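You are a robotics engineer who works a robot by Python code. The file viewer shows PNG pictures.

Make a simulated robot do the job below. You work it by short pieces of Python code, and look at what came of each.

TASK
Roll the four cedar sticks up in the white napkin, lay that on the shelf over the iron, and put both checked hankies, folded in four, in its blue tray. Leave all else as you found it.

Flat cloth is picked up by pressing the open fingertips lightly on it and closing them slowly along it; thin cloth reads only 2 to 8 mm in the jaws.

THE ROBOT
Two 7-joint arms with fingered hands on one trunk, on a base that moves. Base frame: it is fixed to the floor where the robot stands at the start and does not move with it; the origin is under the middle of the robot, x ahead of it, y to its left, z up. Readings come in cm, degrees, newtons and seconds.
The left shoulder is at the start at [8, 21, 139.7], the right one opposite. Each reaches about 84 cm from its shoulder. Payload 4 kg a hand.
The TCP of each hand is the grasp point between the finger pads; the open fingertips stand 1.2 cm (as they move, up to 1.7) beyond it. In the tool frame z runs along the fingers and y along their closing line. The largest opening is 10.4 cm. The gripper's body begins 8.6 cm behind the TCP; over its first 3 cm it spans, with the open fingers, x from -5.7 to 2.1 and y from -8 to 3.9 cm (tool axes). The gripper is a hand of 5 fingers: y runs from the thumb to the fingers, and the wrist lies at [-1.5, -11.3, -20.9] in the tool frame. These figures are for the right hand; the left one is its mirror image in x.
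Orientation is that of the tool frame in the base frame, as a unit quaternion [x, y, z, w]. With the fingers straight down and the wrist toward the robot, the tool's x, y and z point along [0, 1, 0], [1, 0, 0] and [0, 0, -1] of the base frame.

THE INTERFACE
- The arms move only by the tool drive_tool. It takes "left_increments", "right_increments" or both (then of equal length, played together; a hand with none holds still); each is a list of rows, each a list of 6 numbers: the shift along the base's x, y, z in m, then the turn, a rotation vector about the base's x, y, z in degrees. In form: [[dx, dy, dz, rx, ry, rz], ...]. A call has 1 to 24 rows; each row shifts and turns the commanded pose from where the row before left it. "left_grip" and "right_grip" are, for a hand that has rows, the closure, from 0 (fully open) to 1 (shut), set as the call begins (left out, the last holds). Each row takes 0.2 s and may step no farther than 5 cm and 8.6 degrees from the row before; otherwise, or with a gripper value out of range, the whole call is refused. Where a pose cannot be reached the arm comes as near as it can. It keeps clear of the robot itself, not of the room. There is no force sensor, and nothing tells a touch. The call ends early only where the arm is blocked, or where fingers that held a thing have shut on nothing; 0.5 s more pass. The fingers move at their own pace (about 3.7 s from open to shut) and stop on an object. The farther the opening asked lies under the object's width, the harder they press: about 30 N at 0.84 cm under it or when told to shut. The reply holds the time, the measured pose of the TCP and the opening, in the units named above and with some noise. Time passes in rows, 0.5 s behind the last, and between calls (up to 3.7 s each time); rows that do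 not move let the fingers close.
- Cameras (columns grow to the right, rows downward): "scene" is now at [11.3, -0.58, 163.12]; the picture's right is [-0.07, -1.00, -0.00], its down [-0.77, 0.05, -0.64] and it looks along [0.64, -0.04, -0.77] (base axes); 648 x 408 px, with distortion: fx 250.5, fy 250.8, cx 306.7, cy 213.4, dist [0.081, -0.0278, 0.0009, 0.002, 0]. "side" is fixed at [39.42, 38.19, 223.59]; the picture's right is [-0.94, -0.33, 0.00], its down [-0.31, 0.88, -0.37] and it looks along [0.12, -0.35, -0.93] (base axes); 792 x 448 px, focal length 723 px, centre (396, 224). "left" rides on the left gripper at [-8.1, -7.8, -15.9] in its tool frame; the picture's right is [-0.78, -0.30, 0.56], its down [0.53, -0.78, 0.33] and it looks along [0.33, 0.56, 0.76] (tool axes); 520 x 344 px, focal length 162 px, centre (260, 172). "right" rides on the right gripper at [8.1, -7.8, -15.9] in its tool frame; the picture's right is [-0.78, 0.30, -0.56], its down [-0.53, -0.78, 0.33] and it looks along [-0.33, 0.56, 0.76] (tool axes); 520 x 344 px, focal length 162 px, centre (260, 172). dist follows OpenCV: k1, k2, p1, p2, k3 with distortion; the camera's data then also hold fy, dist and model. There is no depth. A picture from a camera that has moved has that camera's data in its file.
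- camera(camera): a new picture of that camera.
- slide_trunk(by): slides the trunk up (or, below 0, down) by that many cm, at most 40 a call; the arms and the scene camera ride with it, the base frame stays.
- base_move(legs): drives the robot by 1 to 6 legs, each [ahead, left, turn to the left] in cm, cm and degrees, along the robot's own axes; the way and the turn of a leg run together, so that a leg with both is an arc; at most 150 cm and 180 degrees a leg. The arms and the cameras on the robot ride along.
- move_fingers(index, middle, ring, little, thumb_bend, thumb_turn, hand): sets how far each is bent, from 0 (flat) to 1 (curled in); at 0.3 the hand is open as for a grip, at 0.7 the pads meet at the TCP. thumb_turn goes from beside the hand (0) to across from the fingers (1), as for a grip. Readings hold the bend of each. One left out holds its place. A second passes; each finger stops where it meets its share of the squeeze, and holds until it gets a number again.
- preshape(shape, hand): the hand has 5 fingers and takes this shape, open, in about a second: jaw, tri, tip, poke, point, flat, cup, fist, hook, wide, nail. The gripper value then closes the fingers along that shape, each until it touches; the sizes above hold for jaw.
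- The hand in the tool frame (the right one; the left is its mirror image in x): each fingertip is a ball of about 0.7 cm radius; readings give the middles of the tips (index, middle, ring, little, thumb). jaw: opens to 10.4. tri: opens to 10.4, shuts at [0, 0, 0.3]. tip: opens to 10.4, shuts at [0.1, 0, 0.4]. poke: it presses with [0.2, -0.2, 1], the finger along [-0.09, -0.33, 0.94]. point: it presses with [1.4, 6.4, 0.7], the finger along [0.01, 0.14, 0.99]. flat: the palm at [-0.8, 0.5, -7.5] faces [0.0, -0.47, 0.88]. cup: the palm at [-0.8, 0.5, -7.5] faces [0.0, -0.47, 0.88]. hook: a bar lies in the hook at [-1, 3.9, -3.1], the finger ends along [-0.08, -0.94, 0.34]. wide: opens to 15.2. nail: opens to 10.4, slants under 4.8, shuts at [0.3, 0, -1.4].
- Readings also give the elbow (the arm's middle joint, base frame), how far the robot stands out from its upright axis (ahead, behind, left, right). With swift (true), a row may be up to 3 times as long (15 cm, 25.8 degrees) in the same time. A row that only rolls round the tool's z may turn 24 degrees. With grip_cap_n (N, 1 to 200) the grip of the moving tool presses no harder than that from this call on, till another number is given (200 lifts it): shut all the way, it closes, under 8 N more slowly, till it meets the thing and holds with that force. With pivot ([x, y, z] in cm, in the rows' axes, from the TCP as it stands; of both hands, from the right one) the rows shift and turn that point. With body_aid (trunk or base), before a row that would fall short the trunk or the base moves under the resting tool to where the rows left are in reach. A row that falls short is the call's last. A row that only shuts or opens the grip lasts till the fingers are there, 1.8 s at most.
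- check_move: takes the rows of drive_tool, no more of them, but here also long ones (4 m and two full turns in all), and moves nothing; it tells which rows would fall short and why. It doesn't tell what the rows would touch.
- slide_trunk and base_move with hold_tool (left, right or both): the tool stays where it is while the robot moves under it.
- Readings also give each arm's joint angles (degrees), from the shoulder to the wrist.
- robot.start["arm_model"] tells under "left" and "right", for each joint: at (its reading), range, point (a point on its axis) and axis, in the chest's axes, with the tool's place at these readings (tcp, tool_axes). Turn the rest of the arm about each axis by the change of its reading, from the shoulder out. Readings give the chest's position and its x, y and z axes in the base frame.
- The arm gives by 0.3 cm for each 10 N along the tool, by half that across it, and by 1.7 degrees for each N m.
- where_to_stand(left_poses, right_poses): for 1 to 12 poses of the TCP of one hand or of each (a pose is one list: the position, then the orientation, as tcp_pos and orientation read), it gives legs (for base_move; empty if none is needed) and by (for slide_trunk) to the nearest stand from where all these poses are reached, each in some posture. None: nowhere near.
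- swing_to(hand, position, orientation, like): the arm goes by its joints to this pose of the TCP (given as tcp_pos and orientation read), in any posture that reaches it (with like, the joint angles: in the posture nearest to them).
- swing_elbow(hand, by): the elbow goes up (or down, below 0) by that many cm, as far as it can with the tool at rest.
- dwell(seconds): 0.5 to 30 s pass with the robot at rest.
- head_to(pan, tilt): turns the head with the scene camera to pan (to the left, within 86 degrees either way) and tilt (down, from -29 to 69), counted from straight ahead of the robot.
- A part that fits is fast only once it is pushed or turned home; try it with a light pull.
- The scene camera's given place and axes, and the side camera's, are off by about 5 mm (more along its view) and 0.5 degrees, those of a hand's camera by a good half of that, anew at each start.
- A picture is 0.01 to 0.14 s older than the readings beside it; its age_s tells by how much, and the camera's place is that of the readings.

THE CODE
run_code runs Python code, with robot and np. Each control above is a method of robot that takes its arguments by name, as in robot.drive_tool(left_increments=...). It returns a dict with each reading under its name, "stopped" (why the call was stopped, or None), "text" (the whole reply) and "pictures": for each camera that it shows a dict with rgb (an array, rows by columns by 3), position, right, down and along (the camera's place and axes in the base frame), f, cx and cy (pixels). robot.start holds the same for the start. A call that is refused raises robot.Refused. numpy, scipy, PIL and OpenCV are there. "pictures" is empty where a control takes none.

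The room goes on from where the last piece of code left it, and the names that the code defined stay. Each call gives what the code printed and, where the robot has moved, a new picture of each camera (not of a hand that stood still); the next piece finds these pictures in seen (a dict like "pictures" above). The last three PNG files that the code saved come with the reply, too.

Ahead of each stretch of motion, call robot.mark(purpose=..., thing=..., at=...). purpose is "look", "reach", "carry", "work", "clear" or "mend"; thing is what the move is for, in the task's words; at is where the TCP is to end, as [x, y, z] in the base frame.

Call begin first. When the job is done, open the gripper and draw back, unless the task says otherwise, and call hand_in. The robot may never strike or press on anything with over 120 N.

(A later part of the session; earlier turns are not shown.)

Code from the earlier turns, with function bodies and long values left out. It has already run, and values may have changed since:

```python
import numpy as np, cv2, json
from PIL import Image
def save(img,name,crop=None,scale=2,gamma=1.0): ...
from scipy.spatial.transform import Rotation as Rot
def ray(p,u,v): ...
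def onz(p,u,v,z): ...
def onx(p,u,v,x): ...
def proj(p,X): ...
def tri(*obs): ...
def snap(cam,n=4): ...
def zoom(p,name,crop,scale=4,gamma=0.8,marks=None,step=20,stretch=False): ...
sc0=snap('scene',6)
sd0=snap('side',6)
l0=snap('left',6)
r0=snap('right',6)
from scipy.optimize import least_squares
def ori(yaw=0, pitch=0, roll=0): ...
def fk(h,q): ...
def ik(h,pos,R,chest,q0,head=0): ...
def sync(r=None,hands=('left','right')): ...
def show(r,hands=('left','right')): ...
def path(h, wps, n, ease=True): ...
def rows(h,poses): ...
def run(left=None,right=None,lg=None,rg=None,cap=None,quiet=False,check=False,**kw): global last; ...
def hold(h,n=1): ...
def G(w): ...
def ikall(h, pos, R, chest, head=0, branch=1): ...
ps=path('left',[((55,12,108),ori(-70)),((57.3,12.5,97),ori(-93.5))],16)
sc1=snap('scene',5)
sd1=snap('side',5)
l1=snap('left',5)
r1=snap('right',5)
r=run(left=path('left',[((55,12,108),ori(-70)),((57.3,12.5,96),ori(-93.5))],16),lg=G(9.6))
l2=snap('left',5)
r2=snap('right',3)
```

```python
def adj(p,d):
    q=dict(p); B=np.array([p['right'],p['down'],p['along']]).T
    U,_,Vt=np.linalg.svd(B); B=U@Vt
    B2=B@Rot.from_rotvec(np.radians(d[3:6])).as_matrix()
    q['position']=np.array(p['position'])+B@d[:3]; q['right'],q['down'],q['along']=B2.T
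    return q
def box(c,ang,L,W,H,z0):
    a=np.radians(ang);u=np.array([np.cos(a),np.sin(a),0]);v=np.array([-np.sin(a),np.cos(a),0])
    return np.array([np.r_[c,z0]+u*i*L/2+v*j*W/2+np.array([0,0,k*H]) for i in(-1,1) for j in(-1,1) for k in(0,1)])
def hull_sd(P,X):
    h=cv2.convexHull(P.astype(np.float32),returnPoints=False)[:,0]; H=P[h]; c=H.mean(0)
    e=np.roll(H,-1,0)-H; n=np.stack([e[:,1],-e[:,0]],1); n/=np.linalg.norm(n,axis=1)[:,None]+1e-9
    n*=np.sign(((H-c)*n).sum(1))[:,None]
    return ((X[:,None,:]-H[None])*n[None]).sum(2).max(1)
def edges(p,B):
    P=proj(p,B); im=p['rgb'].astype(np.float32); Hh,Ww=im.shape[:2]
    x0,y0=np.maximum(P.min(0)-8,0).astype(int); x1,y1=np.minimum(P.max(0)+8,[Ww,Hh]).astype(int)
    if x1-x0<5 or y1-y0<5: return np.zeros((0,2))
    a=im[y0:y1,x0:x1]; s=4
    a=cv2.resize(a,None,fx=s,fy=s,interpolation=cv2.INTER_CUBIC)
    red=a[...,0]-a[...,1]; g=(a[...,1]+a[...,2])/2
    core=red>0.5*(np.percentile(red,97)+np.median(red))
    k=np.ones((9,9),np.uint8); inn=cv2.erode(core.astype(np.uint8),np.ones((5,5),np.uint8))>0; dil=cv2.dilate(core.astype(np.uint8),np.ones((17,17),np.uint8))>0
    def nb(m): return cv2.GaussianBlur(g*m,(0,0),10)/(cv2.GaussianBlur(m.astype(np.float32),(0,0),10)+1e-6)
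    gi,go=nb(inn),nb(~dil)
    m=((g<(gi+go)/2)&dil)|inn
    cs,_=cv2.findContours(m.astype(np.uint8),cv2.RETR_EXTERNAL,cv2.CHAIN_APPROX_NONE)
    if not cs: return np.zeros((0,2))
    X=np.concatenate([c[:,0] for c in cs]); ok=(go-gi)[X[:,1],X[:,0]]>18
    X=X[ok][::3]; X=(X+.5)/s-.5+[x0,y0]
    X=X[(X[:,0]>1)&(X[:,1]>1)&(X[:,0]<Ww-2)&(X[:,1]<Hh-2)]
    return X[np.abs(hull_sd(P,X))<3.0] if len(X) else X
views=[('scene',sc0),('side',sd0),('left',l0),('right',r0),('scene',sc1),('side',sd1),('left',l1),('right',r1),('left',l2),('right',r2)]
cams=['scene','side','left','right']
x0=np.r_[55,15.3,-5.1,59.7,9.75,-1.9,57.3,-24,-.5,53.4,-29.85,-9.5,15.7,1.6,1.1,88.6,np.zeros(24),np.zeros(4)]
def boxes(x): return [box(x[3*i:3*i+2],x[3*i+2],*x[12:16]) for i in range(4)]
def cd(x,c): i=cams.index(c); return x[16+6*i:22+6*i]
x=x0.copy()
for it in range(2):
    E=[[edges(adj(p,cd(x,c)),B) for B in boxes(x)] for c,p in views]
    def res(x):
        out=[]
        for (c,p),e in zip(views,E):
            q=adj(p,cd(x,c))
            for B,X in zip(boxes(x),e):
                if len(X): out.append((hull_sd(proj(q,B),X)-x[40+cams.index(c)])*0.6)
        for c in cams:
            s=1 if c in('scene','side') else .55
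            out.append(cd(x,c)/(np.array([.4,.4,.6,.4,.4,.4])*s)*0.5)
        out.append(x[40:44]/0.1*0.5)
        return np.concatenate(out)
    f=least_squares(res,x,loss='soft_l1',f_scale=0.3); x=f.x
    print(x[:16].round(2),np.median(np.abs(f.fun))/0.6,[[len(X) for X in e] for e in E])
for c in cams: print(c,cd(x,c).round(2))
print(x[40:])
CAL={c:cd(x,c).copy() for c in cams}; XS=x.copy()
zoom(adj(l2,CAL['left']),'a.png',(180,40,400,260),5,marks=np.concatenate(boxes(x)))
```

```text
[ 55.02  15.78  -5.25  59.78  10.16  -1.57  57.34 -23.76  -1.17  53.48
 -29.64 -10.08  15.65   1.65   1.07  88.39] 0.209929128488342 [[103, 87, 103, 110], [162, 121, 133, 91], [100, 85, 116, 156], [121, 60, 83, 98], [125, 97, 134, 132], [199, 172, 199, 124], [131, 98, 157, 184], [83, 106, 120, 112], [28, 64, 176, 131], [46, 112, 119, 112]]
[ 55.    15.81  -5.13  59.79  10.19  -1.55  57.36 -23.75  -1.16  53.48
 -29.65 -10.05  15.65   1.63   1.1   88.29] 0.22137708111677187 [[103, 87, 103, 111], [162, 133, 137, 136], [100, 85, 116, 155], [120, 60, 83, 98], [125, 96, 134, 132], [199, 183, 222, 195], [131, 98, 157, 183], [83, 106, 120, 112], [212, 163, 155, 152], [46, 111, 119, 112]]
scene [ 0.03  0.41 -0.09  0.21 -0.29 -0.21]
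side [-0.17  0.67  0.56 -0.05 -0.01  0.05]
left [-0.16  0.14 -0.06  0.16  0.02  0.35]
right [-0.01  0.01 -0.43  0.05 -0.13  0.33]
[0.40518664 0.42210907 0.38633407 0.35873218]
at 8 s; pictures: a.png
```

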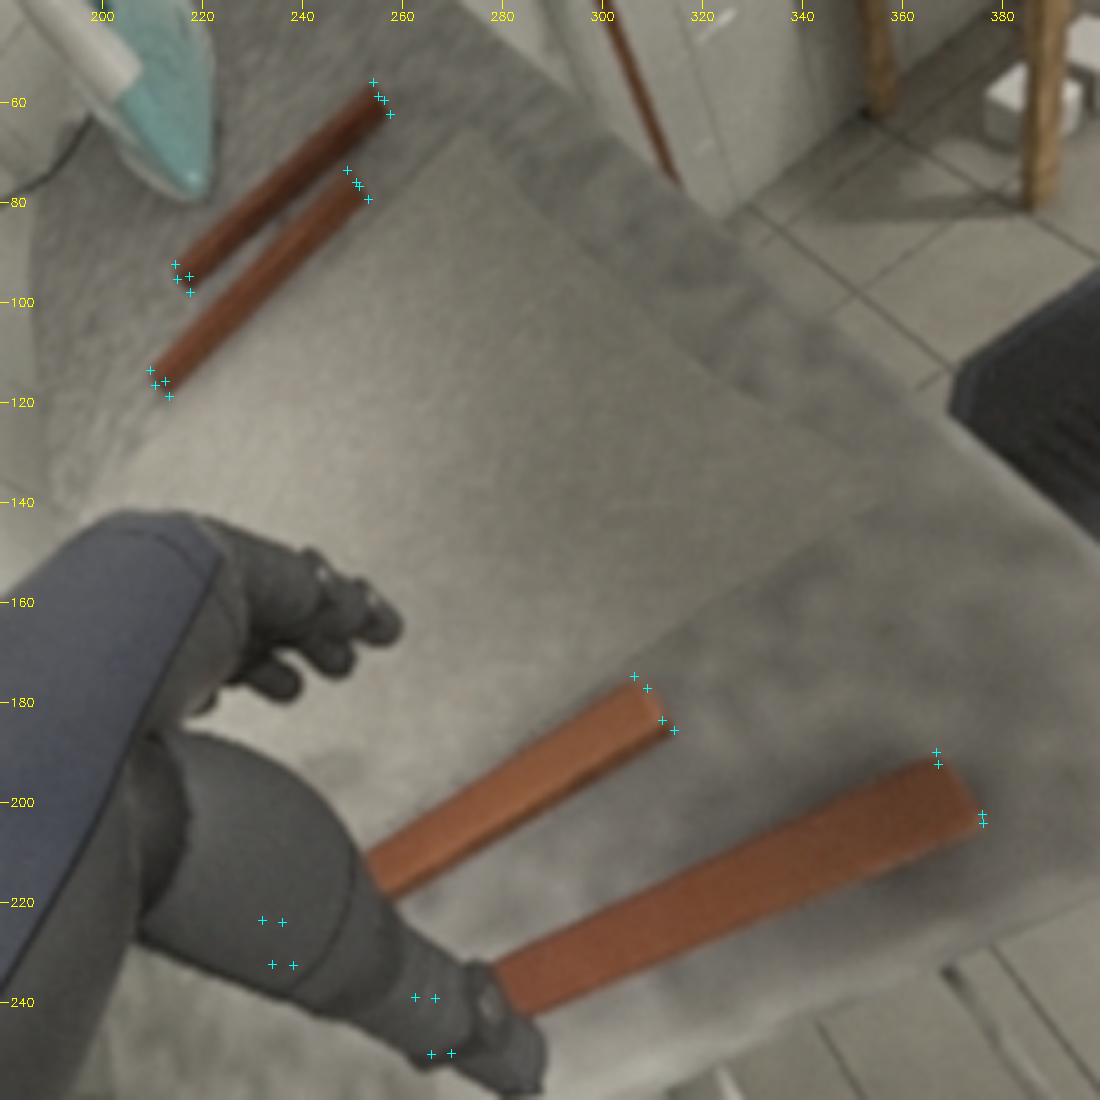

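```python
robot.mark(purpose='reach',thing='left pair of cedar sticks',at=[57.4,12.9,89.8])
r=run(left=path('left',[((57.45,12.9,89.85),ori(-93))],6),lg=G(8.6))
l3=snap('left',3); 
zoom(l3,'a.png',(200,100,400,290),5,stretch=True)
zoom(snap('scene',3),'b.png',(190,190,280,280),10,stretch=True,step=10)
```

```text
t 10.7 stopped None
left [57.39, 12.87, 89.82] err [-0.06 -0.03 -0.03] [-0.1  0.1 -0.3] w 8.4 bend [0.37, 0.37, 0.37, 0.4, 0.38, 0.98]
   tips [[-0.62, 5.05, 0.43], [1.13, 4.97, 0.37], [2.63, 5.13, 0.0], [4.25, 4.86, -1.4], [-0.06, -5.11, 0.26]] q [38.8, 61.4, -69.8, 54.5, 92.4, -83.7, -84.7] elb [30.1, 31.6, 110.7]
at 11 s; pictures: scene, left, side, a.png, b.png
```

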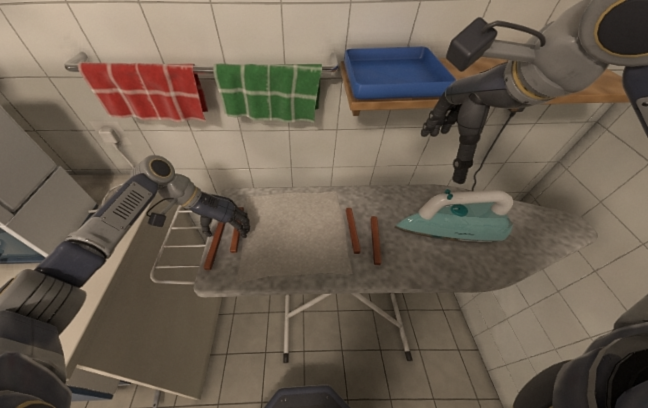

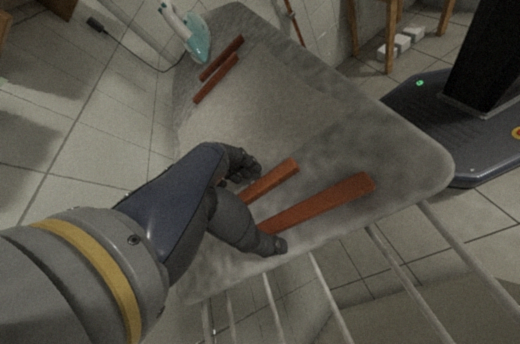

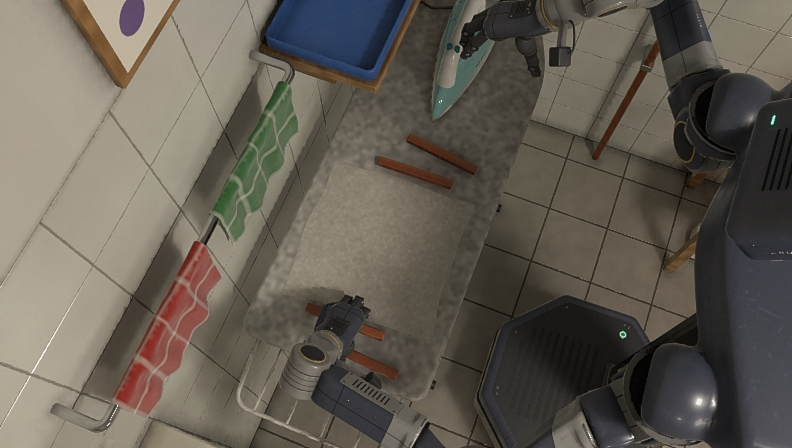

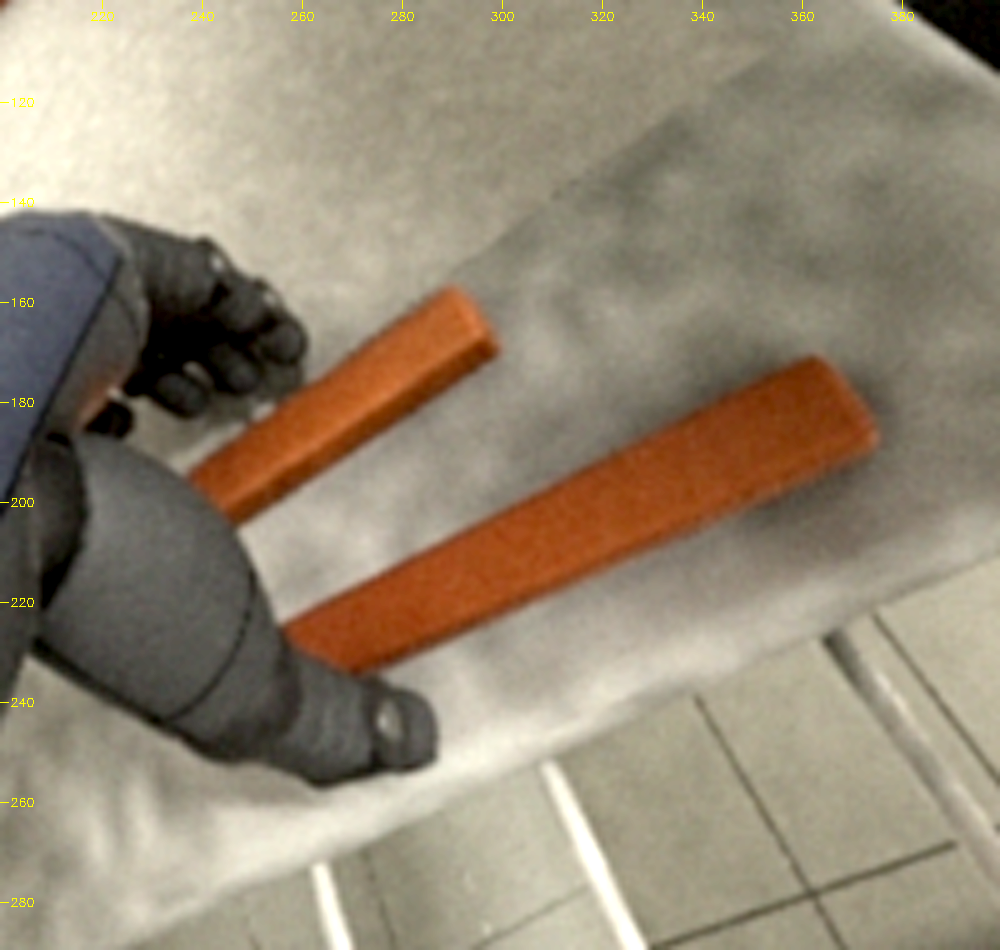

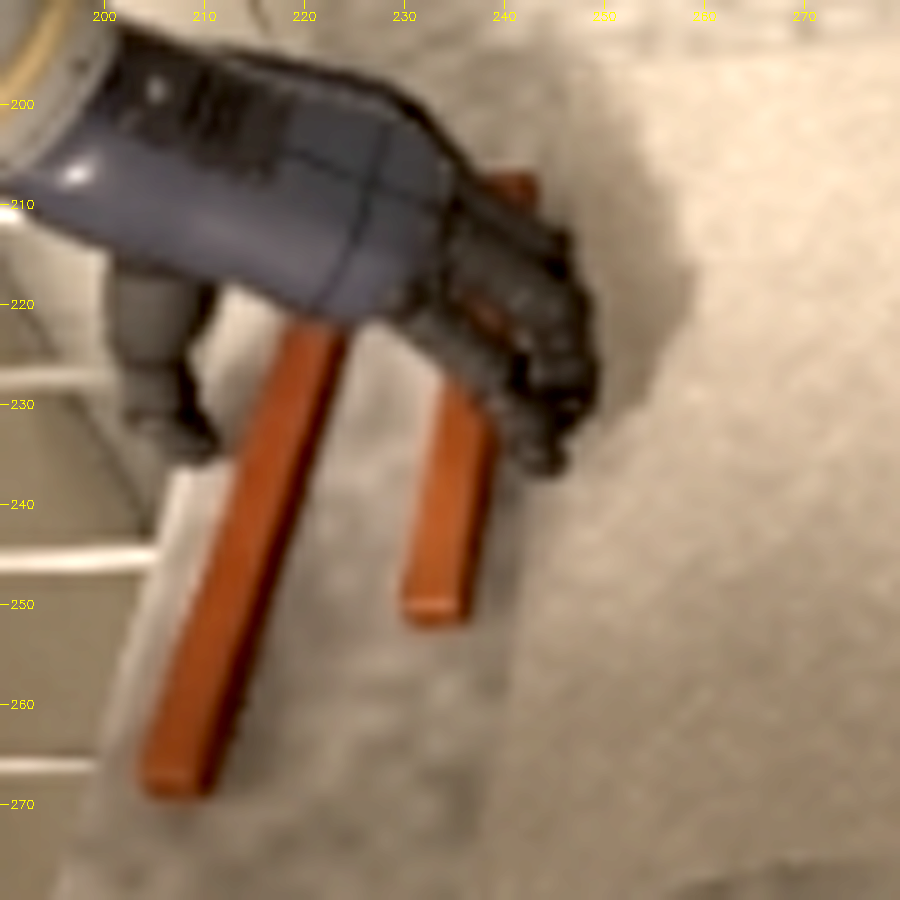

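```python
views.append(('left',l3))
E=[[edges(adj(p,cd(x,c)),B) for B in boxes(x)] for c,p in views]
f=least_squares(res,x,loss='soft_l1',f_scale=0.3); x=f.x; print(x[:16].round(2)); CAL={c:cd(x,c).copy() for c in cams}; XS=x.copy(); print(CAL)
r=run(left=path('left',[((57.45,12.9,89.6),None)],[4]),lg=G(5.8),cap=10)
l4=snap('left',2); zoom(l4,'a.png',(200,100,400,290),5,stretch=True)
```

```text
[ 54.96  15.82  -5.07  59.76  10.2   -1.48  57.4  -23.84  -1.05  53.54
 -29.76  -9.91  15.69   1.65   1.18  88.03]
{'scene': array([ 0.18048206,  0.53021928, -0.11683541,  0.21173891, -0.36781586,
       -0.29283705]), 'side': array([-0.25482238,  1.08487569,  0.54048942,  0.10059371,  0.02254338,
       -0.06609802]), 'left': array([-0.08004038,  0.14523721, -0.02798635,  0.04156608,  0.03337037,
        0.25736833]), 'right': array([ 0.10731205,  0.07350098, -0.29167035,  0.06819578, -0.24261539,
        0.2334215 ])}
t 12.4 stopped None
left [57.42, 12.86, 89.59] err [-0.03 -0.04 -0.01] [-0.1  0.1 -0.3] w 5.72 bend [0.48, 0.48, 0.48, 0.48, 0.49, 1.0]
   tips [[-0.63, 3.64, 0.42], [1.05, 3.7, 0.35], [2.74, 3.64, -0.1], [4.15, 3.49, -1.07], [0.08, -3.7, 0.3]] q [38.6, 61.2, -69.8, 54.1, 92.3, -83.5, -85.0] elb [30.2, 31.6, 110.6]
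at 12 s; pictures: scene, left, side, a.png
```

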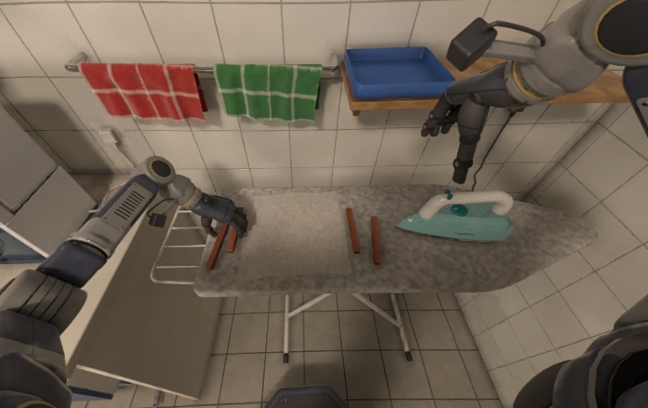

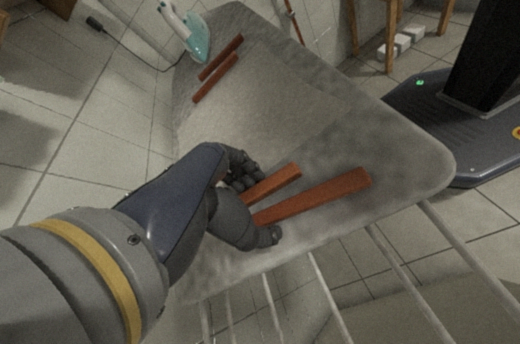

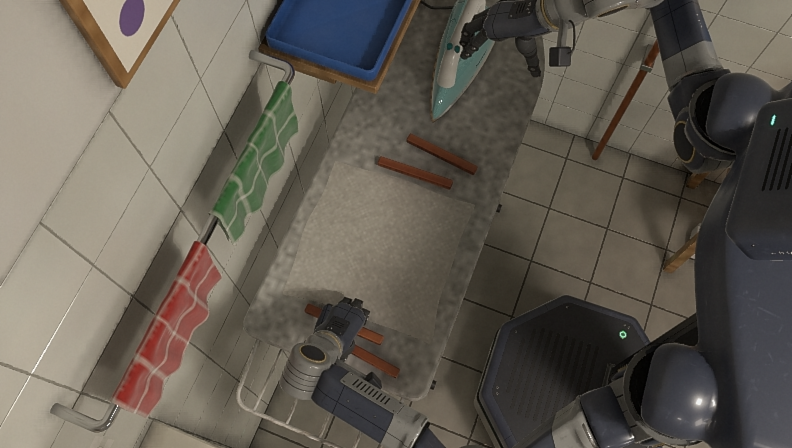

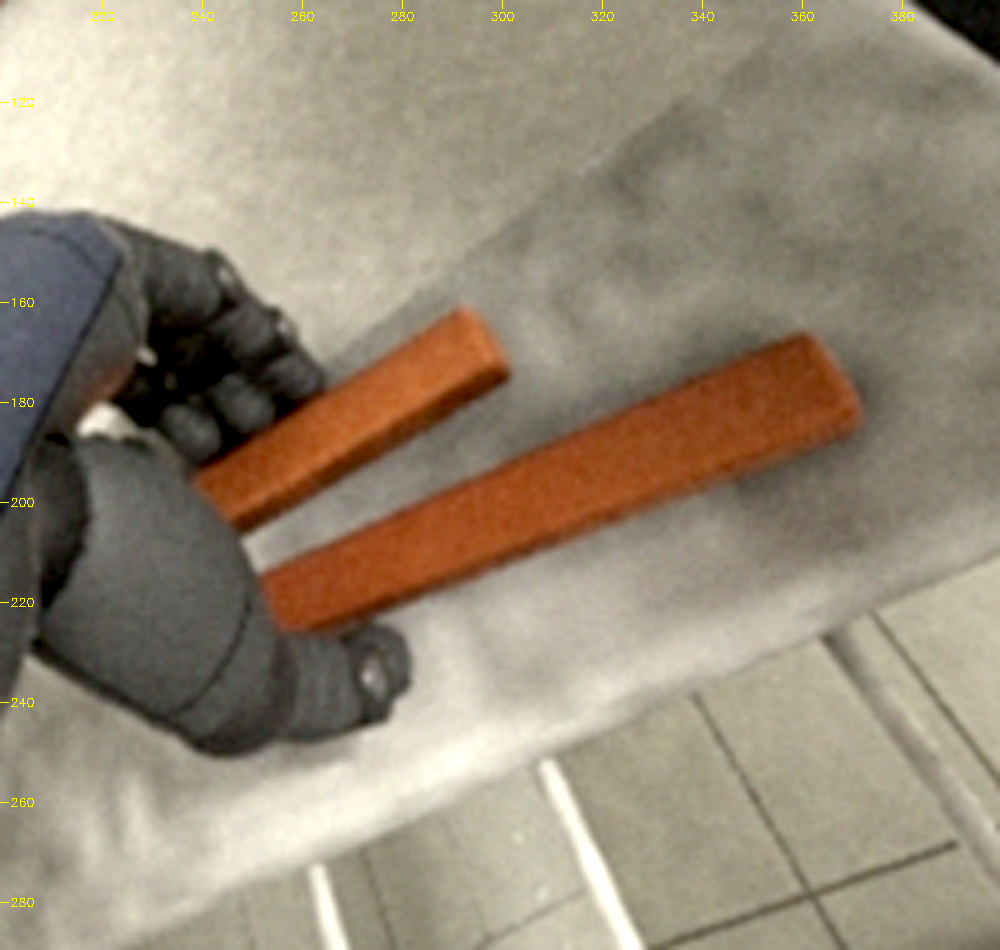

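```python
r=run(left=path('left',[((57.45,12.9,89.28),None),(None,None)],[2,6]),lg=1.0,cap=10)
l4=snap('left',2); zoom(l4,'a.png',(200,100,400,290),5,stretch=True)
zoom(snap('scene',3),'b.png',(190,190,280,280),10,stretch=True,step=10)
```

```text
t 14.5 stopped None
left [57.37, 12.85, 89.26] err [-0.08 -0.05 -0.02] [-0.1  0.1 -0.3] w 3.16 bend [0.6, 0.59, 0.59, 0.44, 0.55, 1.0]
   tips [[-0.58, 1.97, 0.5], [1.1, 2.17, 0.37], [2.69, 2.23, -0.01], [4.29, 4.28, -1.23], [-0.08, -2.63, 0.25]] q [38.6, 60.9, -69.8, 53.9, 92.2, -83.3, -85.3] elb [30.1, 31.5, 110.5]
at 17 s; pictures: scene, left, side, a.png, b.png
```

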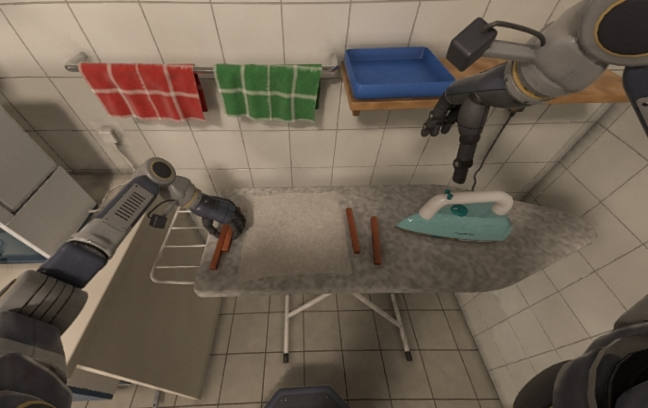

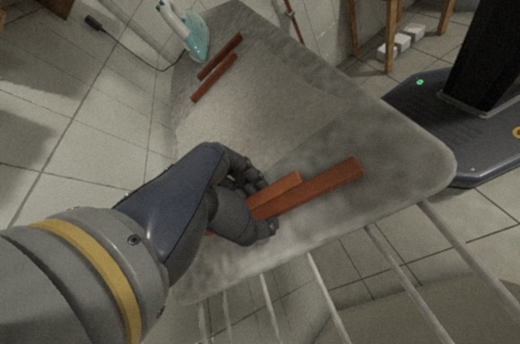

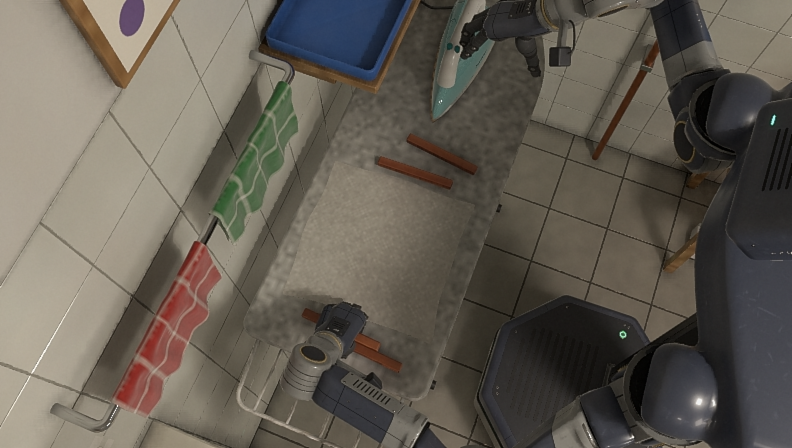

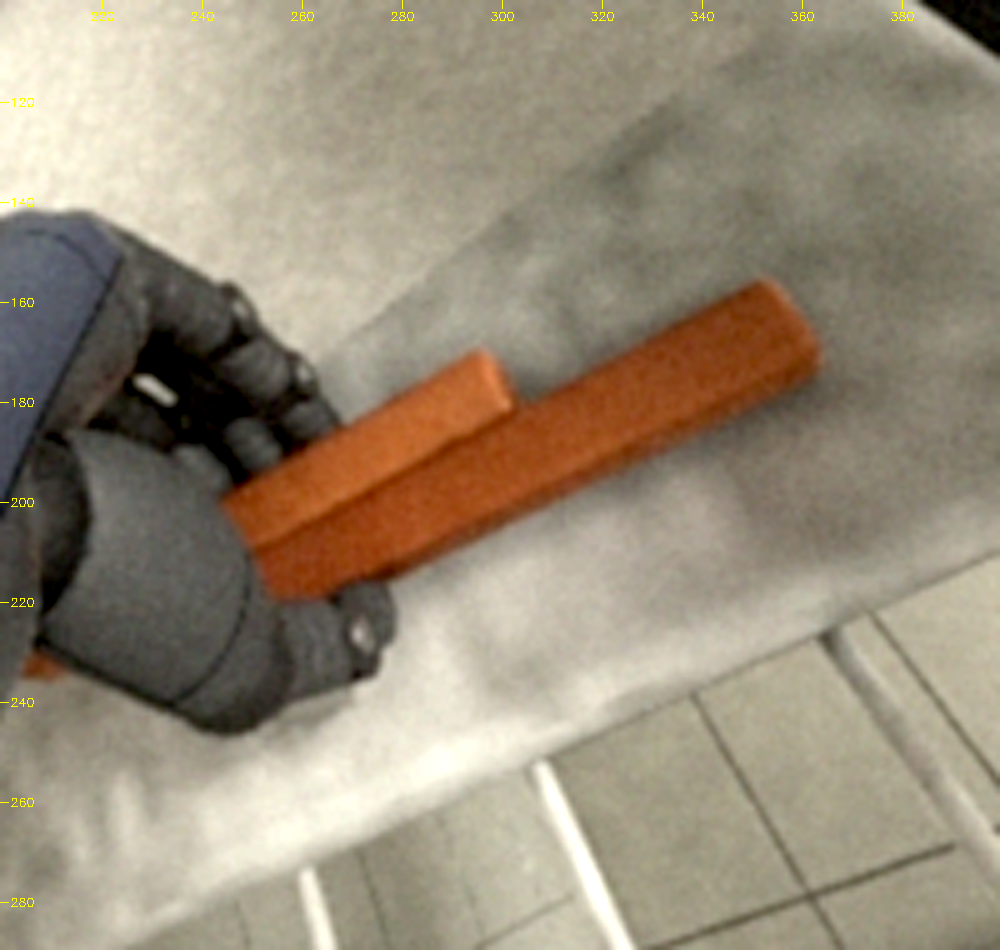

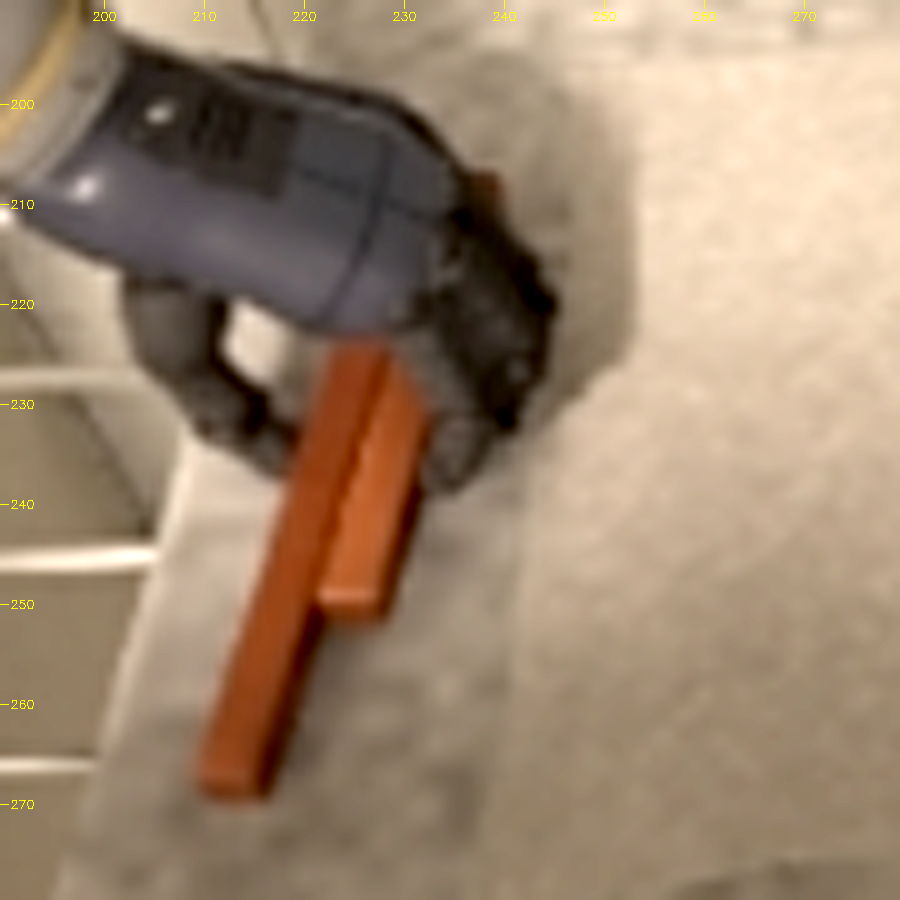

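```python
ZB=88.05
def csnap(c,n=3): return adj(snap(c,n),CAL[c])
def fitsticks(vs,init,z0=ZB,iters=2):
    y=np.array(init,float).ravel()
    zs=z0 if np.ndim(z0) else [z0]*len(init)
    def bx(y): return [box(y[3*i:3*i+2],y[3*i+2],15.7,1.65,1.18,zs[i]) for i in range(len(init))]
    return bx(y)
def ortho(p,z,xr=(36,80),yr=(-30,20),s=20):
    xs=np.arange(xr[1],xr[0],-1/s); ys=np.arange(yr[1],yr[0],-1/s)
    X,Y=np.meshgrid(xs,ys,indexing='ij'); P=np.stack([X.ravel(),Y.ravel(),np.full(X.size,z)],1)-np.array(p['position'])
    c=np.stack([P@p['right'],P@p['down'],P@p['along']],1); zz=np.maximum(c[:,2],1e-3); a=c[:,0]/zz; b=c[:,1]/zz
    if 'dist' in p:
        k1,k2,p1,p2,k3=p['dist']; r2=a*a+b*b; k=1+k1*r2+k2*r2*r2
        a,b=a*k+2*p1*a*b+p2*(r2+2*a*a),b*k+p1*(r2+2*b*b)+2*p2*a*b
    u=(a*p['f']+p['cx']).reshape(X.shape).astype(np.float32); v=(b*p.get('fy',p['f'])+p['cy']).reshape(X.shape).astype(np.float32)
    return cv2.remap(p['rgb'],u,v,cv2.INTER_CUBIC)
def oview(p,name,z=ZB,xr=(36,80),yr=(-30,20),s=20,stretch=True,grid=5):
    a=ortho(p,z,xr,yr,s).astype(float)
    if stretch:
        lo,hi=np.percentile(a[a.sum(2)>0],(2,99.7)); a=np.clip((a-lo)/(hi-lo),0,1)*255
    a=a.astype(np.uint8).copy()
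    for X in range(int(np.ceil(xr[0]/grid))*grid,int(xr[1])+1,grid):
        v=int((xr[1]-X)*s); cv2.putText(a,str(X),(2,v+4),0,.45,(255,255,0),1)
        for Y in range(int(np.ceil(yr[0]/grid))*grid,int(yr[1])+1,grid):
            u=int((yr[1]-Y)*s); cv2.drawMarker(a,(u,v),(0,255,255),cv2.MARKER_CROSS,7,1); cv2.putText(a,str(Y),(u-8,12),0,.45,(255,255,0),1)
    if name: Image.fromarray(a).save(name)
    return a
sd=csnap('side'); sc=csnap('scene'); lf=csnap('left')
oview(sd,'a.png',z=ZB+1.18,yr=(0,24),xr=(42,72),s=30)
oview(adj(sc1,CAL['scene']),'b.png',z=ZB+.1)
oview(adj(sd1,CAL['side']),'c.png',z=ZB+.1)
```

```text
at 22 s; pictures: a.png, b.png, c.png
```

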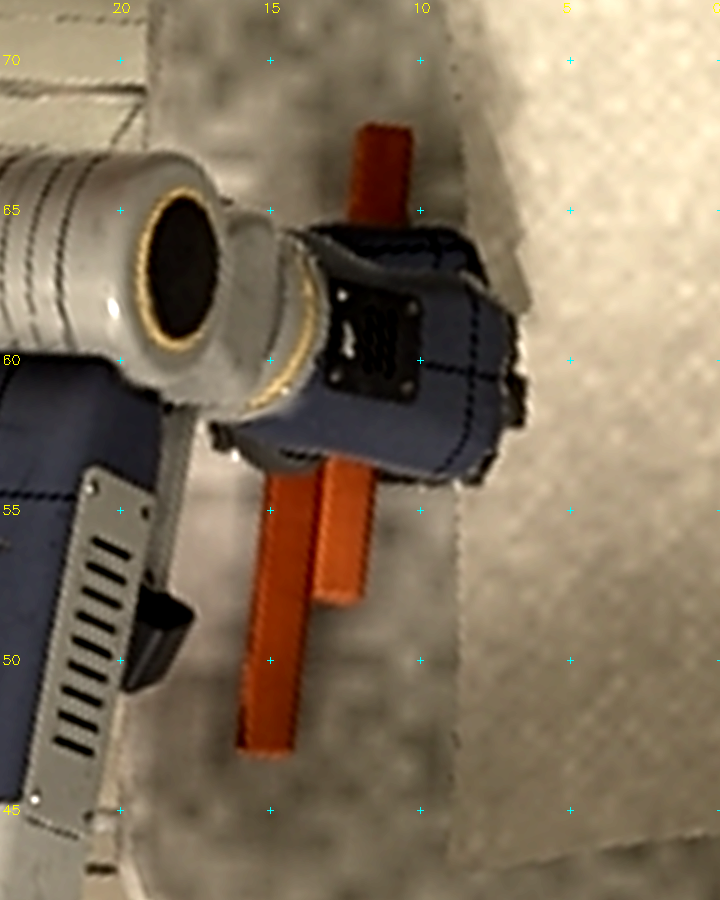

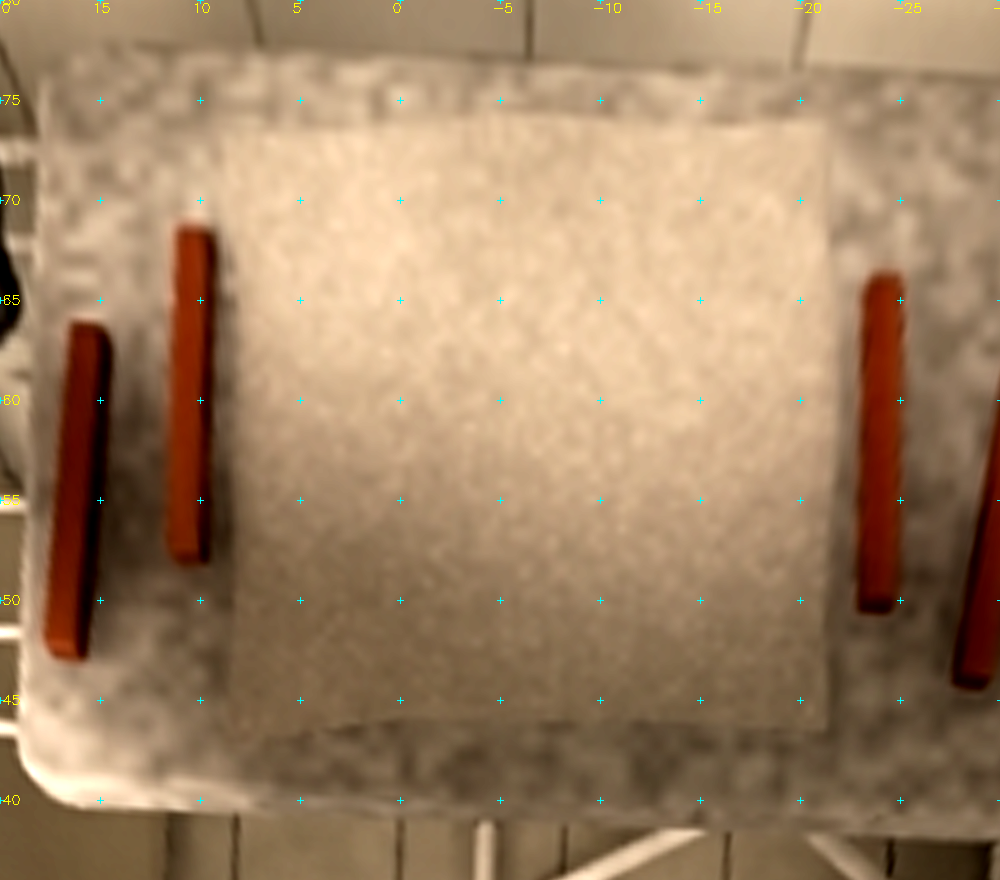

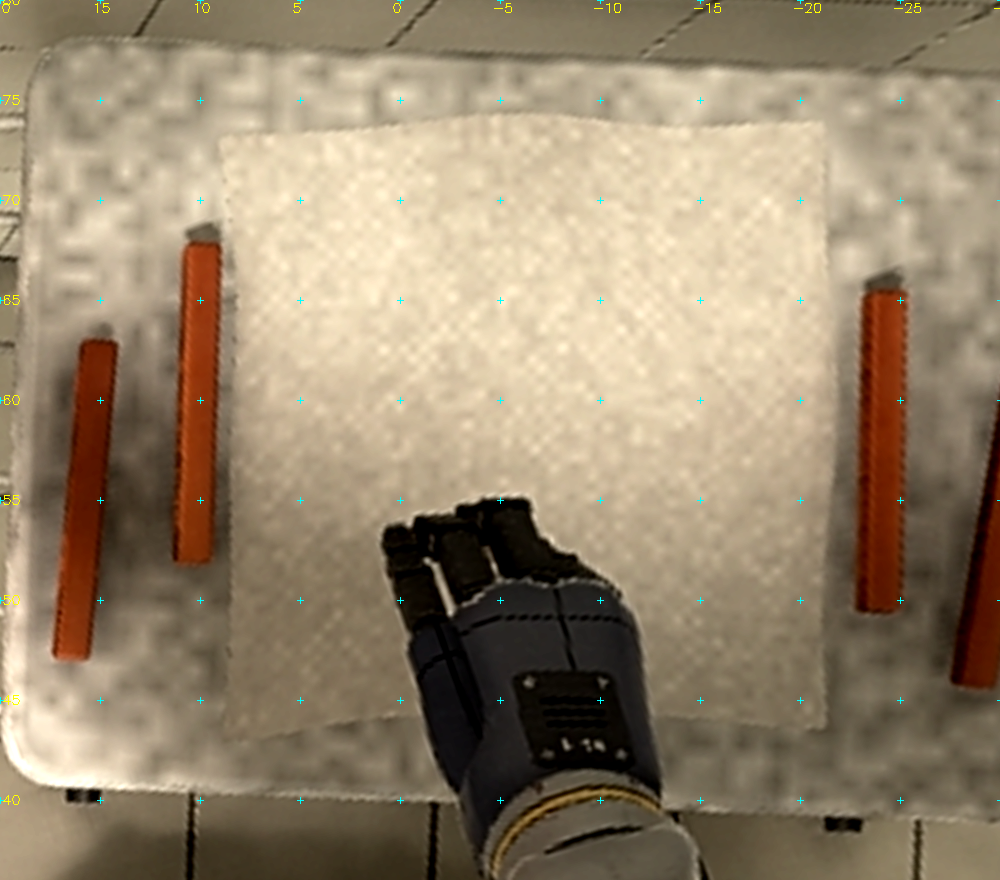

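```python
robot.mark(purpose='carry',thing='left pair of cedar sticks onto the white napkin',at=[55.1,-6.4,89.6])
ps=path('left',[((57.45,12.9,92.5),None),((56.5,4,96),ori(-48)),((55.1,-6.4,92.5),ori(3))],[3,7,7])
run(left=ps,check=True)
r=run(left=ps)
lf=csnap('left'); sc=csnap('scene'); sd=csnap('side')
zoom(lf,'a.png',(180,100,420,290),5,stretch=True)
oview(sd,'b.png',z=ZB+1.18+3.24)
```

```text
left rows 17 max step 1.85 7.29
every row is in reach
left fingertips at the last pose, as now bent (base frame): [[57.1, -6.9, 92.0], [57.1, -5.2, 92.0], [57.1, -3.5, 92.4], [59.1, -1.9, 93.6], [52.4, -6.6, 92.1]]
t 26.6 stopped None
left [55.01, -6.47, 92.47] err [-0.09 -0.07 -0.03] [ 0.2  0.  -0. ] w 3.0 bend [0.6, 0.59, 0.59, 0.44, 0.56, 1.0]
   tips [[-0.6, 2.01, 0.42], [1.1, 2.17, 0.37], [2.83, 2.07, 0.0], [4.29, 4.28, -1.23], [0.05, -2.59, 0.28]] q [14.6, 50.3, -74.5, 89.7, 15.0, -86.8, 65.6] elb [32.5, 21.5, 106.2]
at 30 s; pictures: scene, left, side, a.png, b.png
```

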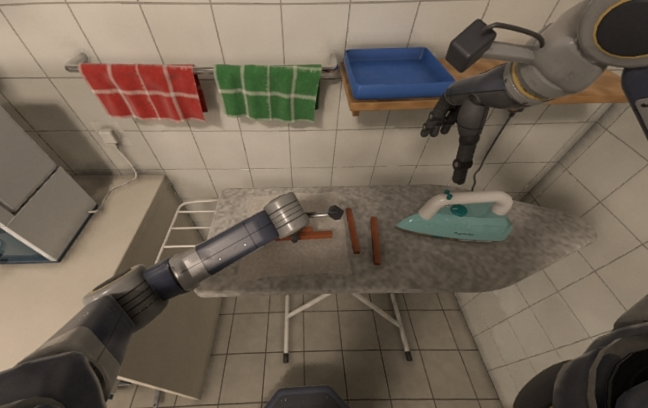

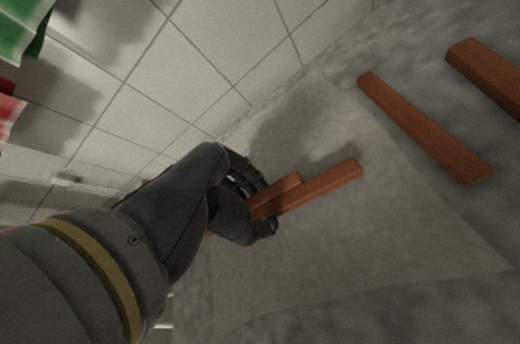

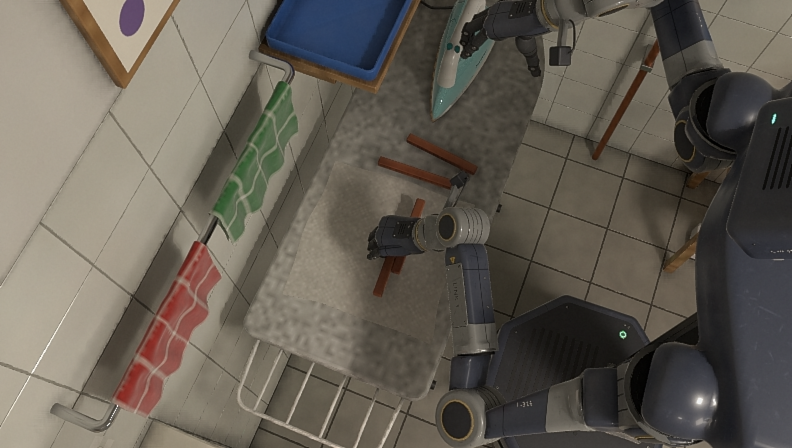

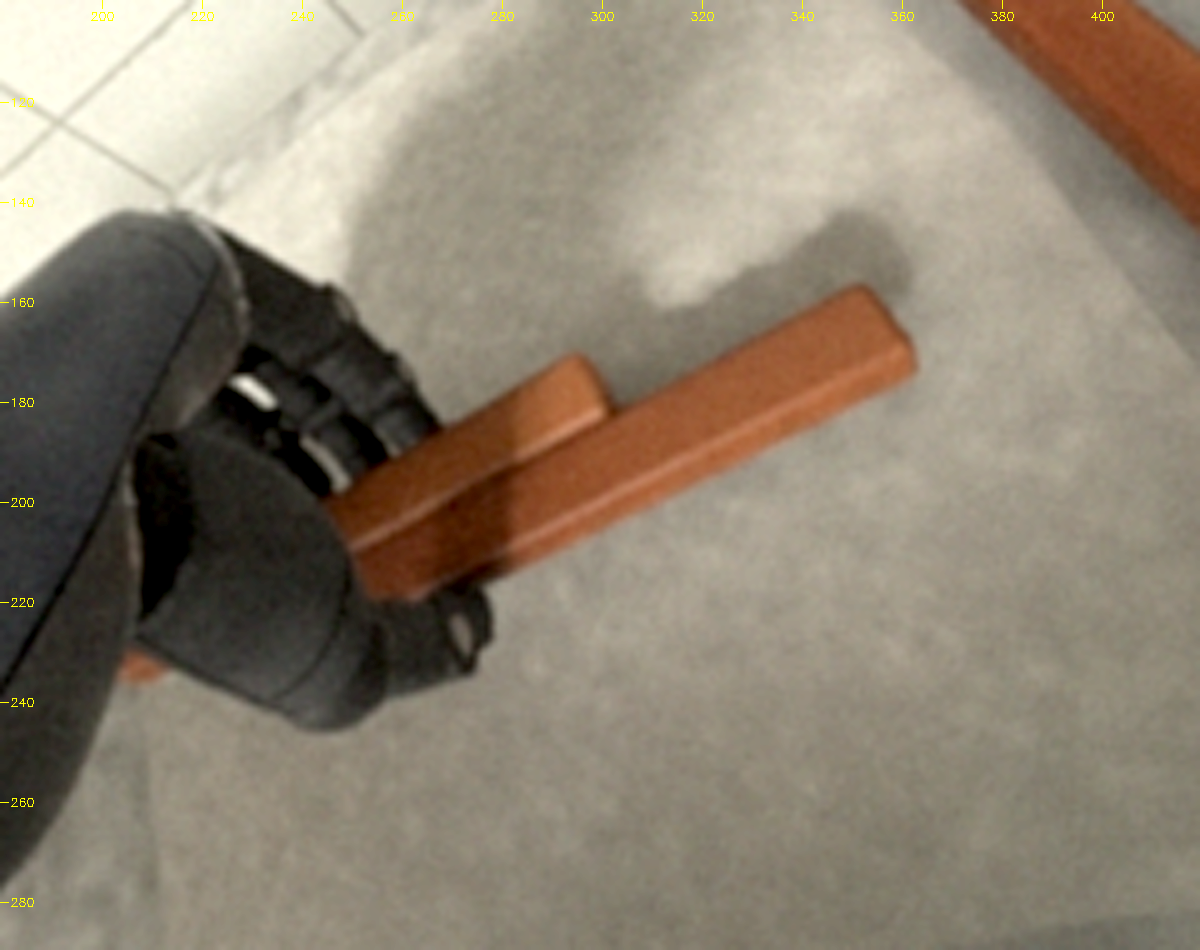

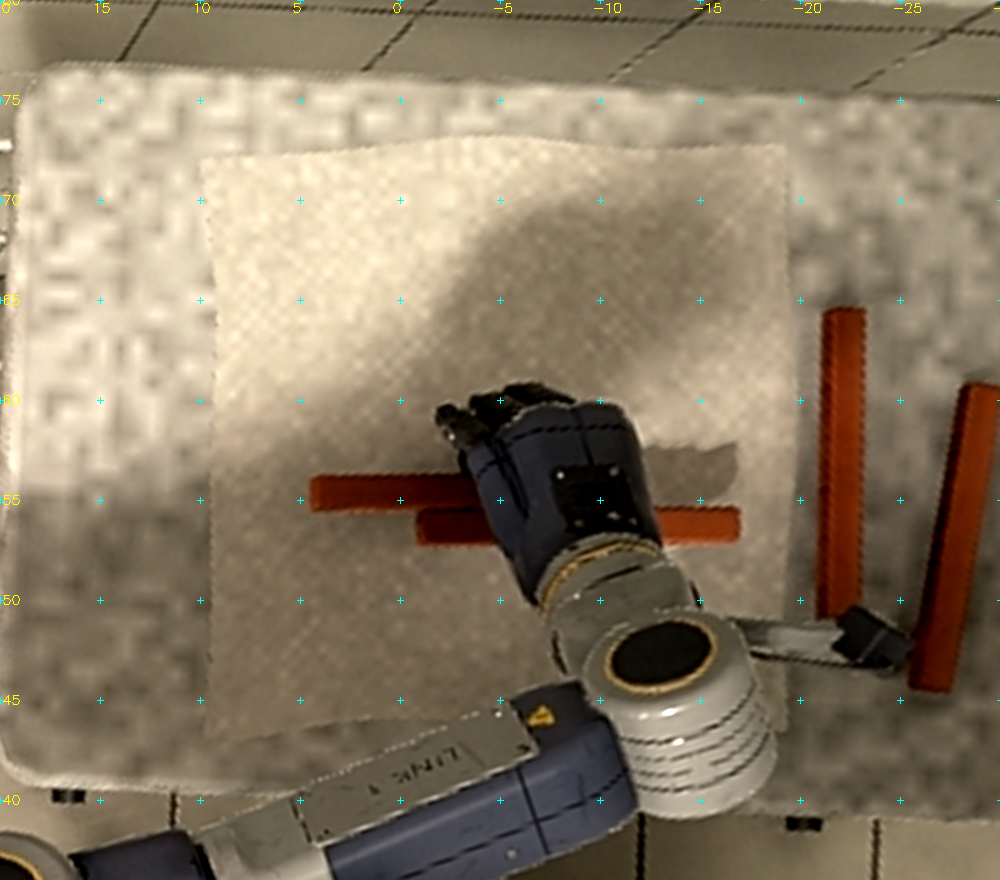

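```python
r=run(left=path('left',[((55.2,-6.35,89.55),None)],4))
robot.mark(purpose='clear',thing='left pair of cedar sticks',at=[55.2,-6.35,93])
r=run(left=hold('left',1),lg=G(4.8),quiet=True)
print(r['left_gripper_width'],r['time'])
robot.mark(purpose='reach',thing='right pair of cedar sticks',at=[55.2,-26.95,93])
ps=path('left',[((55.2,-6.4,93),None),((55,-17,97),ori(-46)),((55.2,-26.95,93),ori(-95))],[3,7,7])
run(left=ps,check=True)
r=run(left=ps,lg=0)
lf=csnap('left'); sc=csnap('scene'); sd=csnap('side')
zoom(lf,'a.png',(180,80,420,290),5,stretch=True,marks=np.concatenate(boxes(XS)[2:]))
oview(sc,'b.png',z=ZB+1.3)
```

```text
t 33.2 stopped None
left [55.11, -6.42, 89.44] err [-0.09 -0.07 -0.11] [ 0.2  0.1 -0.1] w 3.02 bend [0.6, 0.59, 0.59, 0.44, 0.56, 1.0]
   tips [[-0.62, 1.92, 0.46], [1.1, 2.17, 0.37], [2.81, 2.21, 0.01], [4.29, 4.28, -1.23], [0.05, -2.59, 0.28]] q [15.6, 48.0, -77.3, 87.0, 12.9, -82.5, 66.7] elb [31.7, 21.7, 105.3]
4.78 35.0
left rows 17 max step 2.07 7.0
every row is in reach
left fingertips at the last pose, as now bent (base frame): [[54.3, -30.0, 92.5], [56.0, -30.2, 92.6], [57.6, -30.4, 92.9], [59.1, -31.4, 94.2], [55.4, -23.8, 92.7]]
t 39.4 stopped None
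left [55.15, -27.09, 92.97] err [-0.05 -0.14 -0.03] [ 0.3 -0.1 -0.2] w 9.56 bend [0.3, 0.3, 0.3, 0.33, 0.35, 0.97]
   tips [[-0.58, 5.8, 0.38], [1.14, 5.99, 0.45], [2.75, 6.01, 0.0], [4.07, 5.51, -1.83], [-0.02, -5.94, 0.15]] q [-17.4, 69.5, -61.8, 33.7, 85.4, -64.0, -56.0] elb [38.0, 7.2, 114.4]
at 43 s; pictures: scene, left, side, a.png, b.png
```

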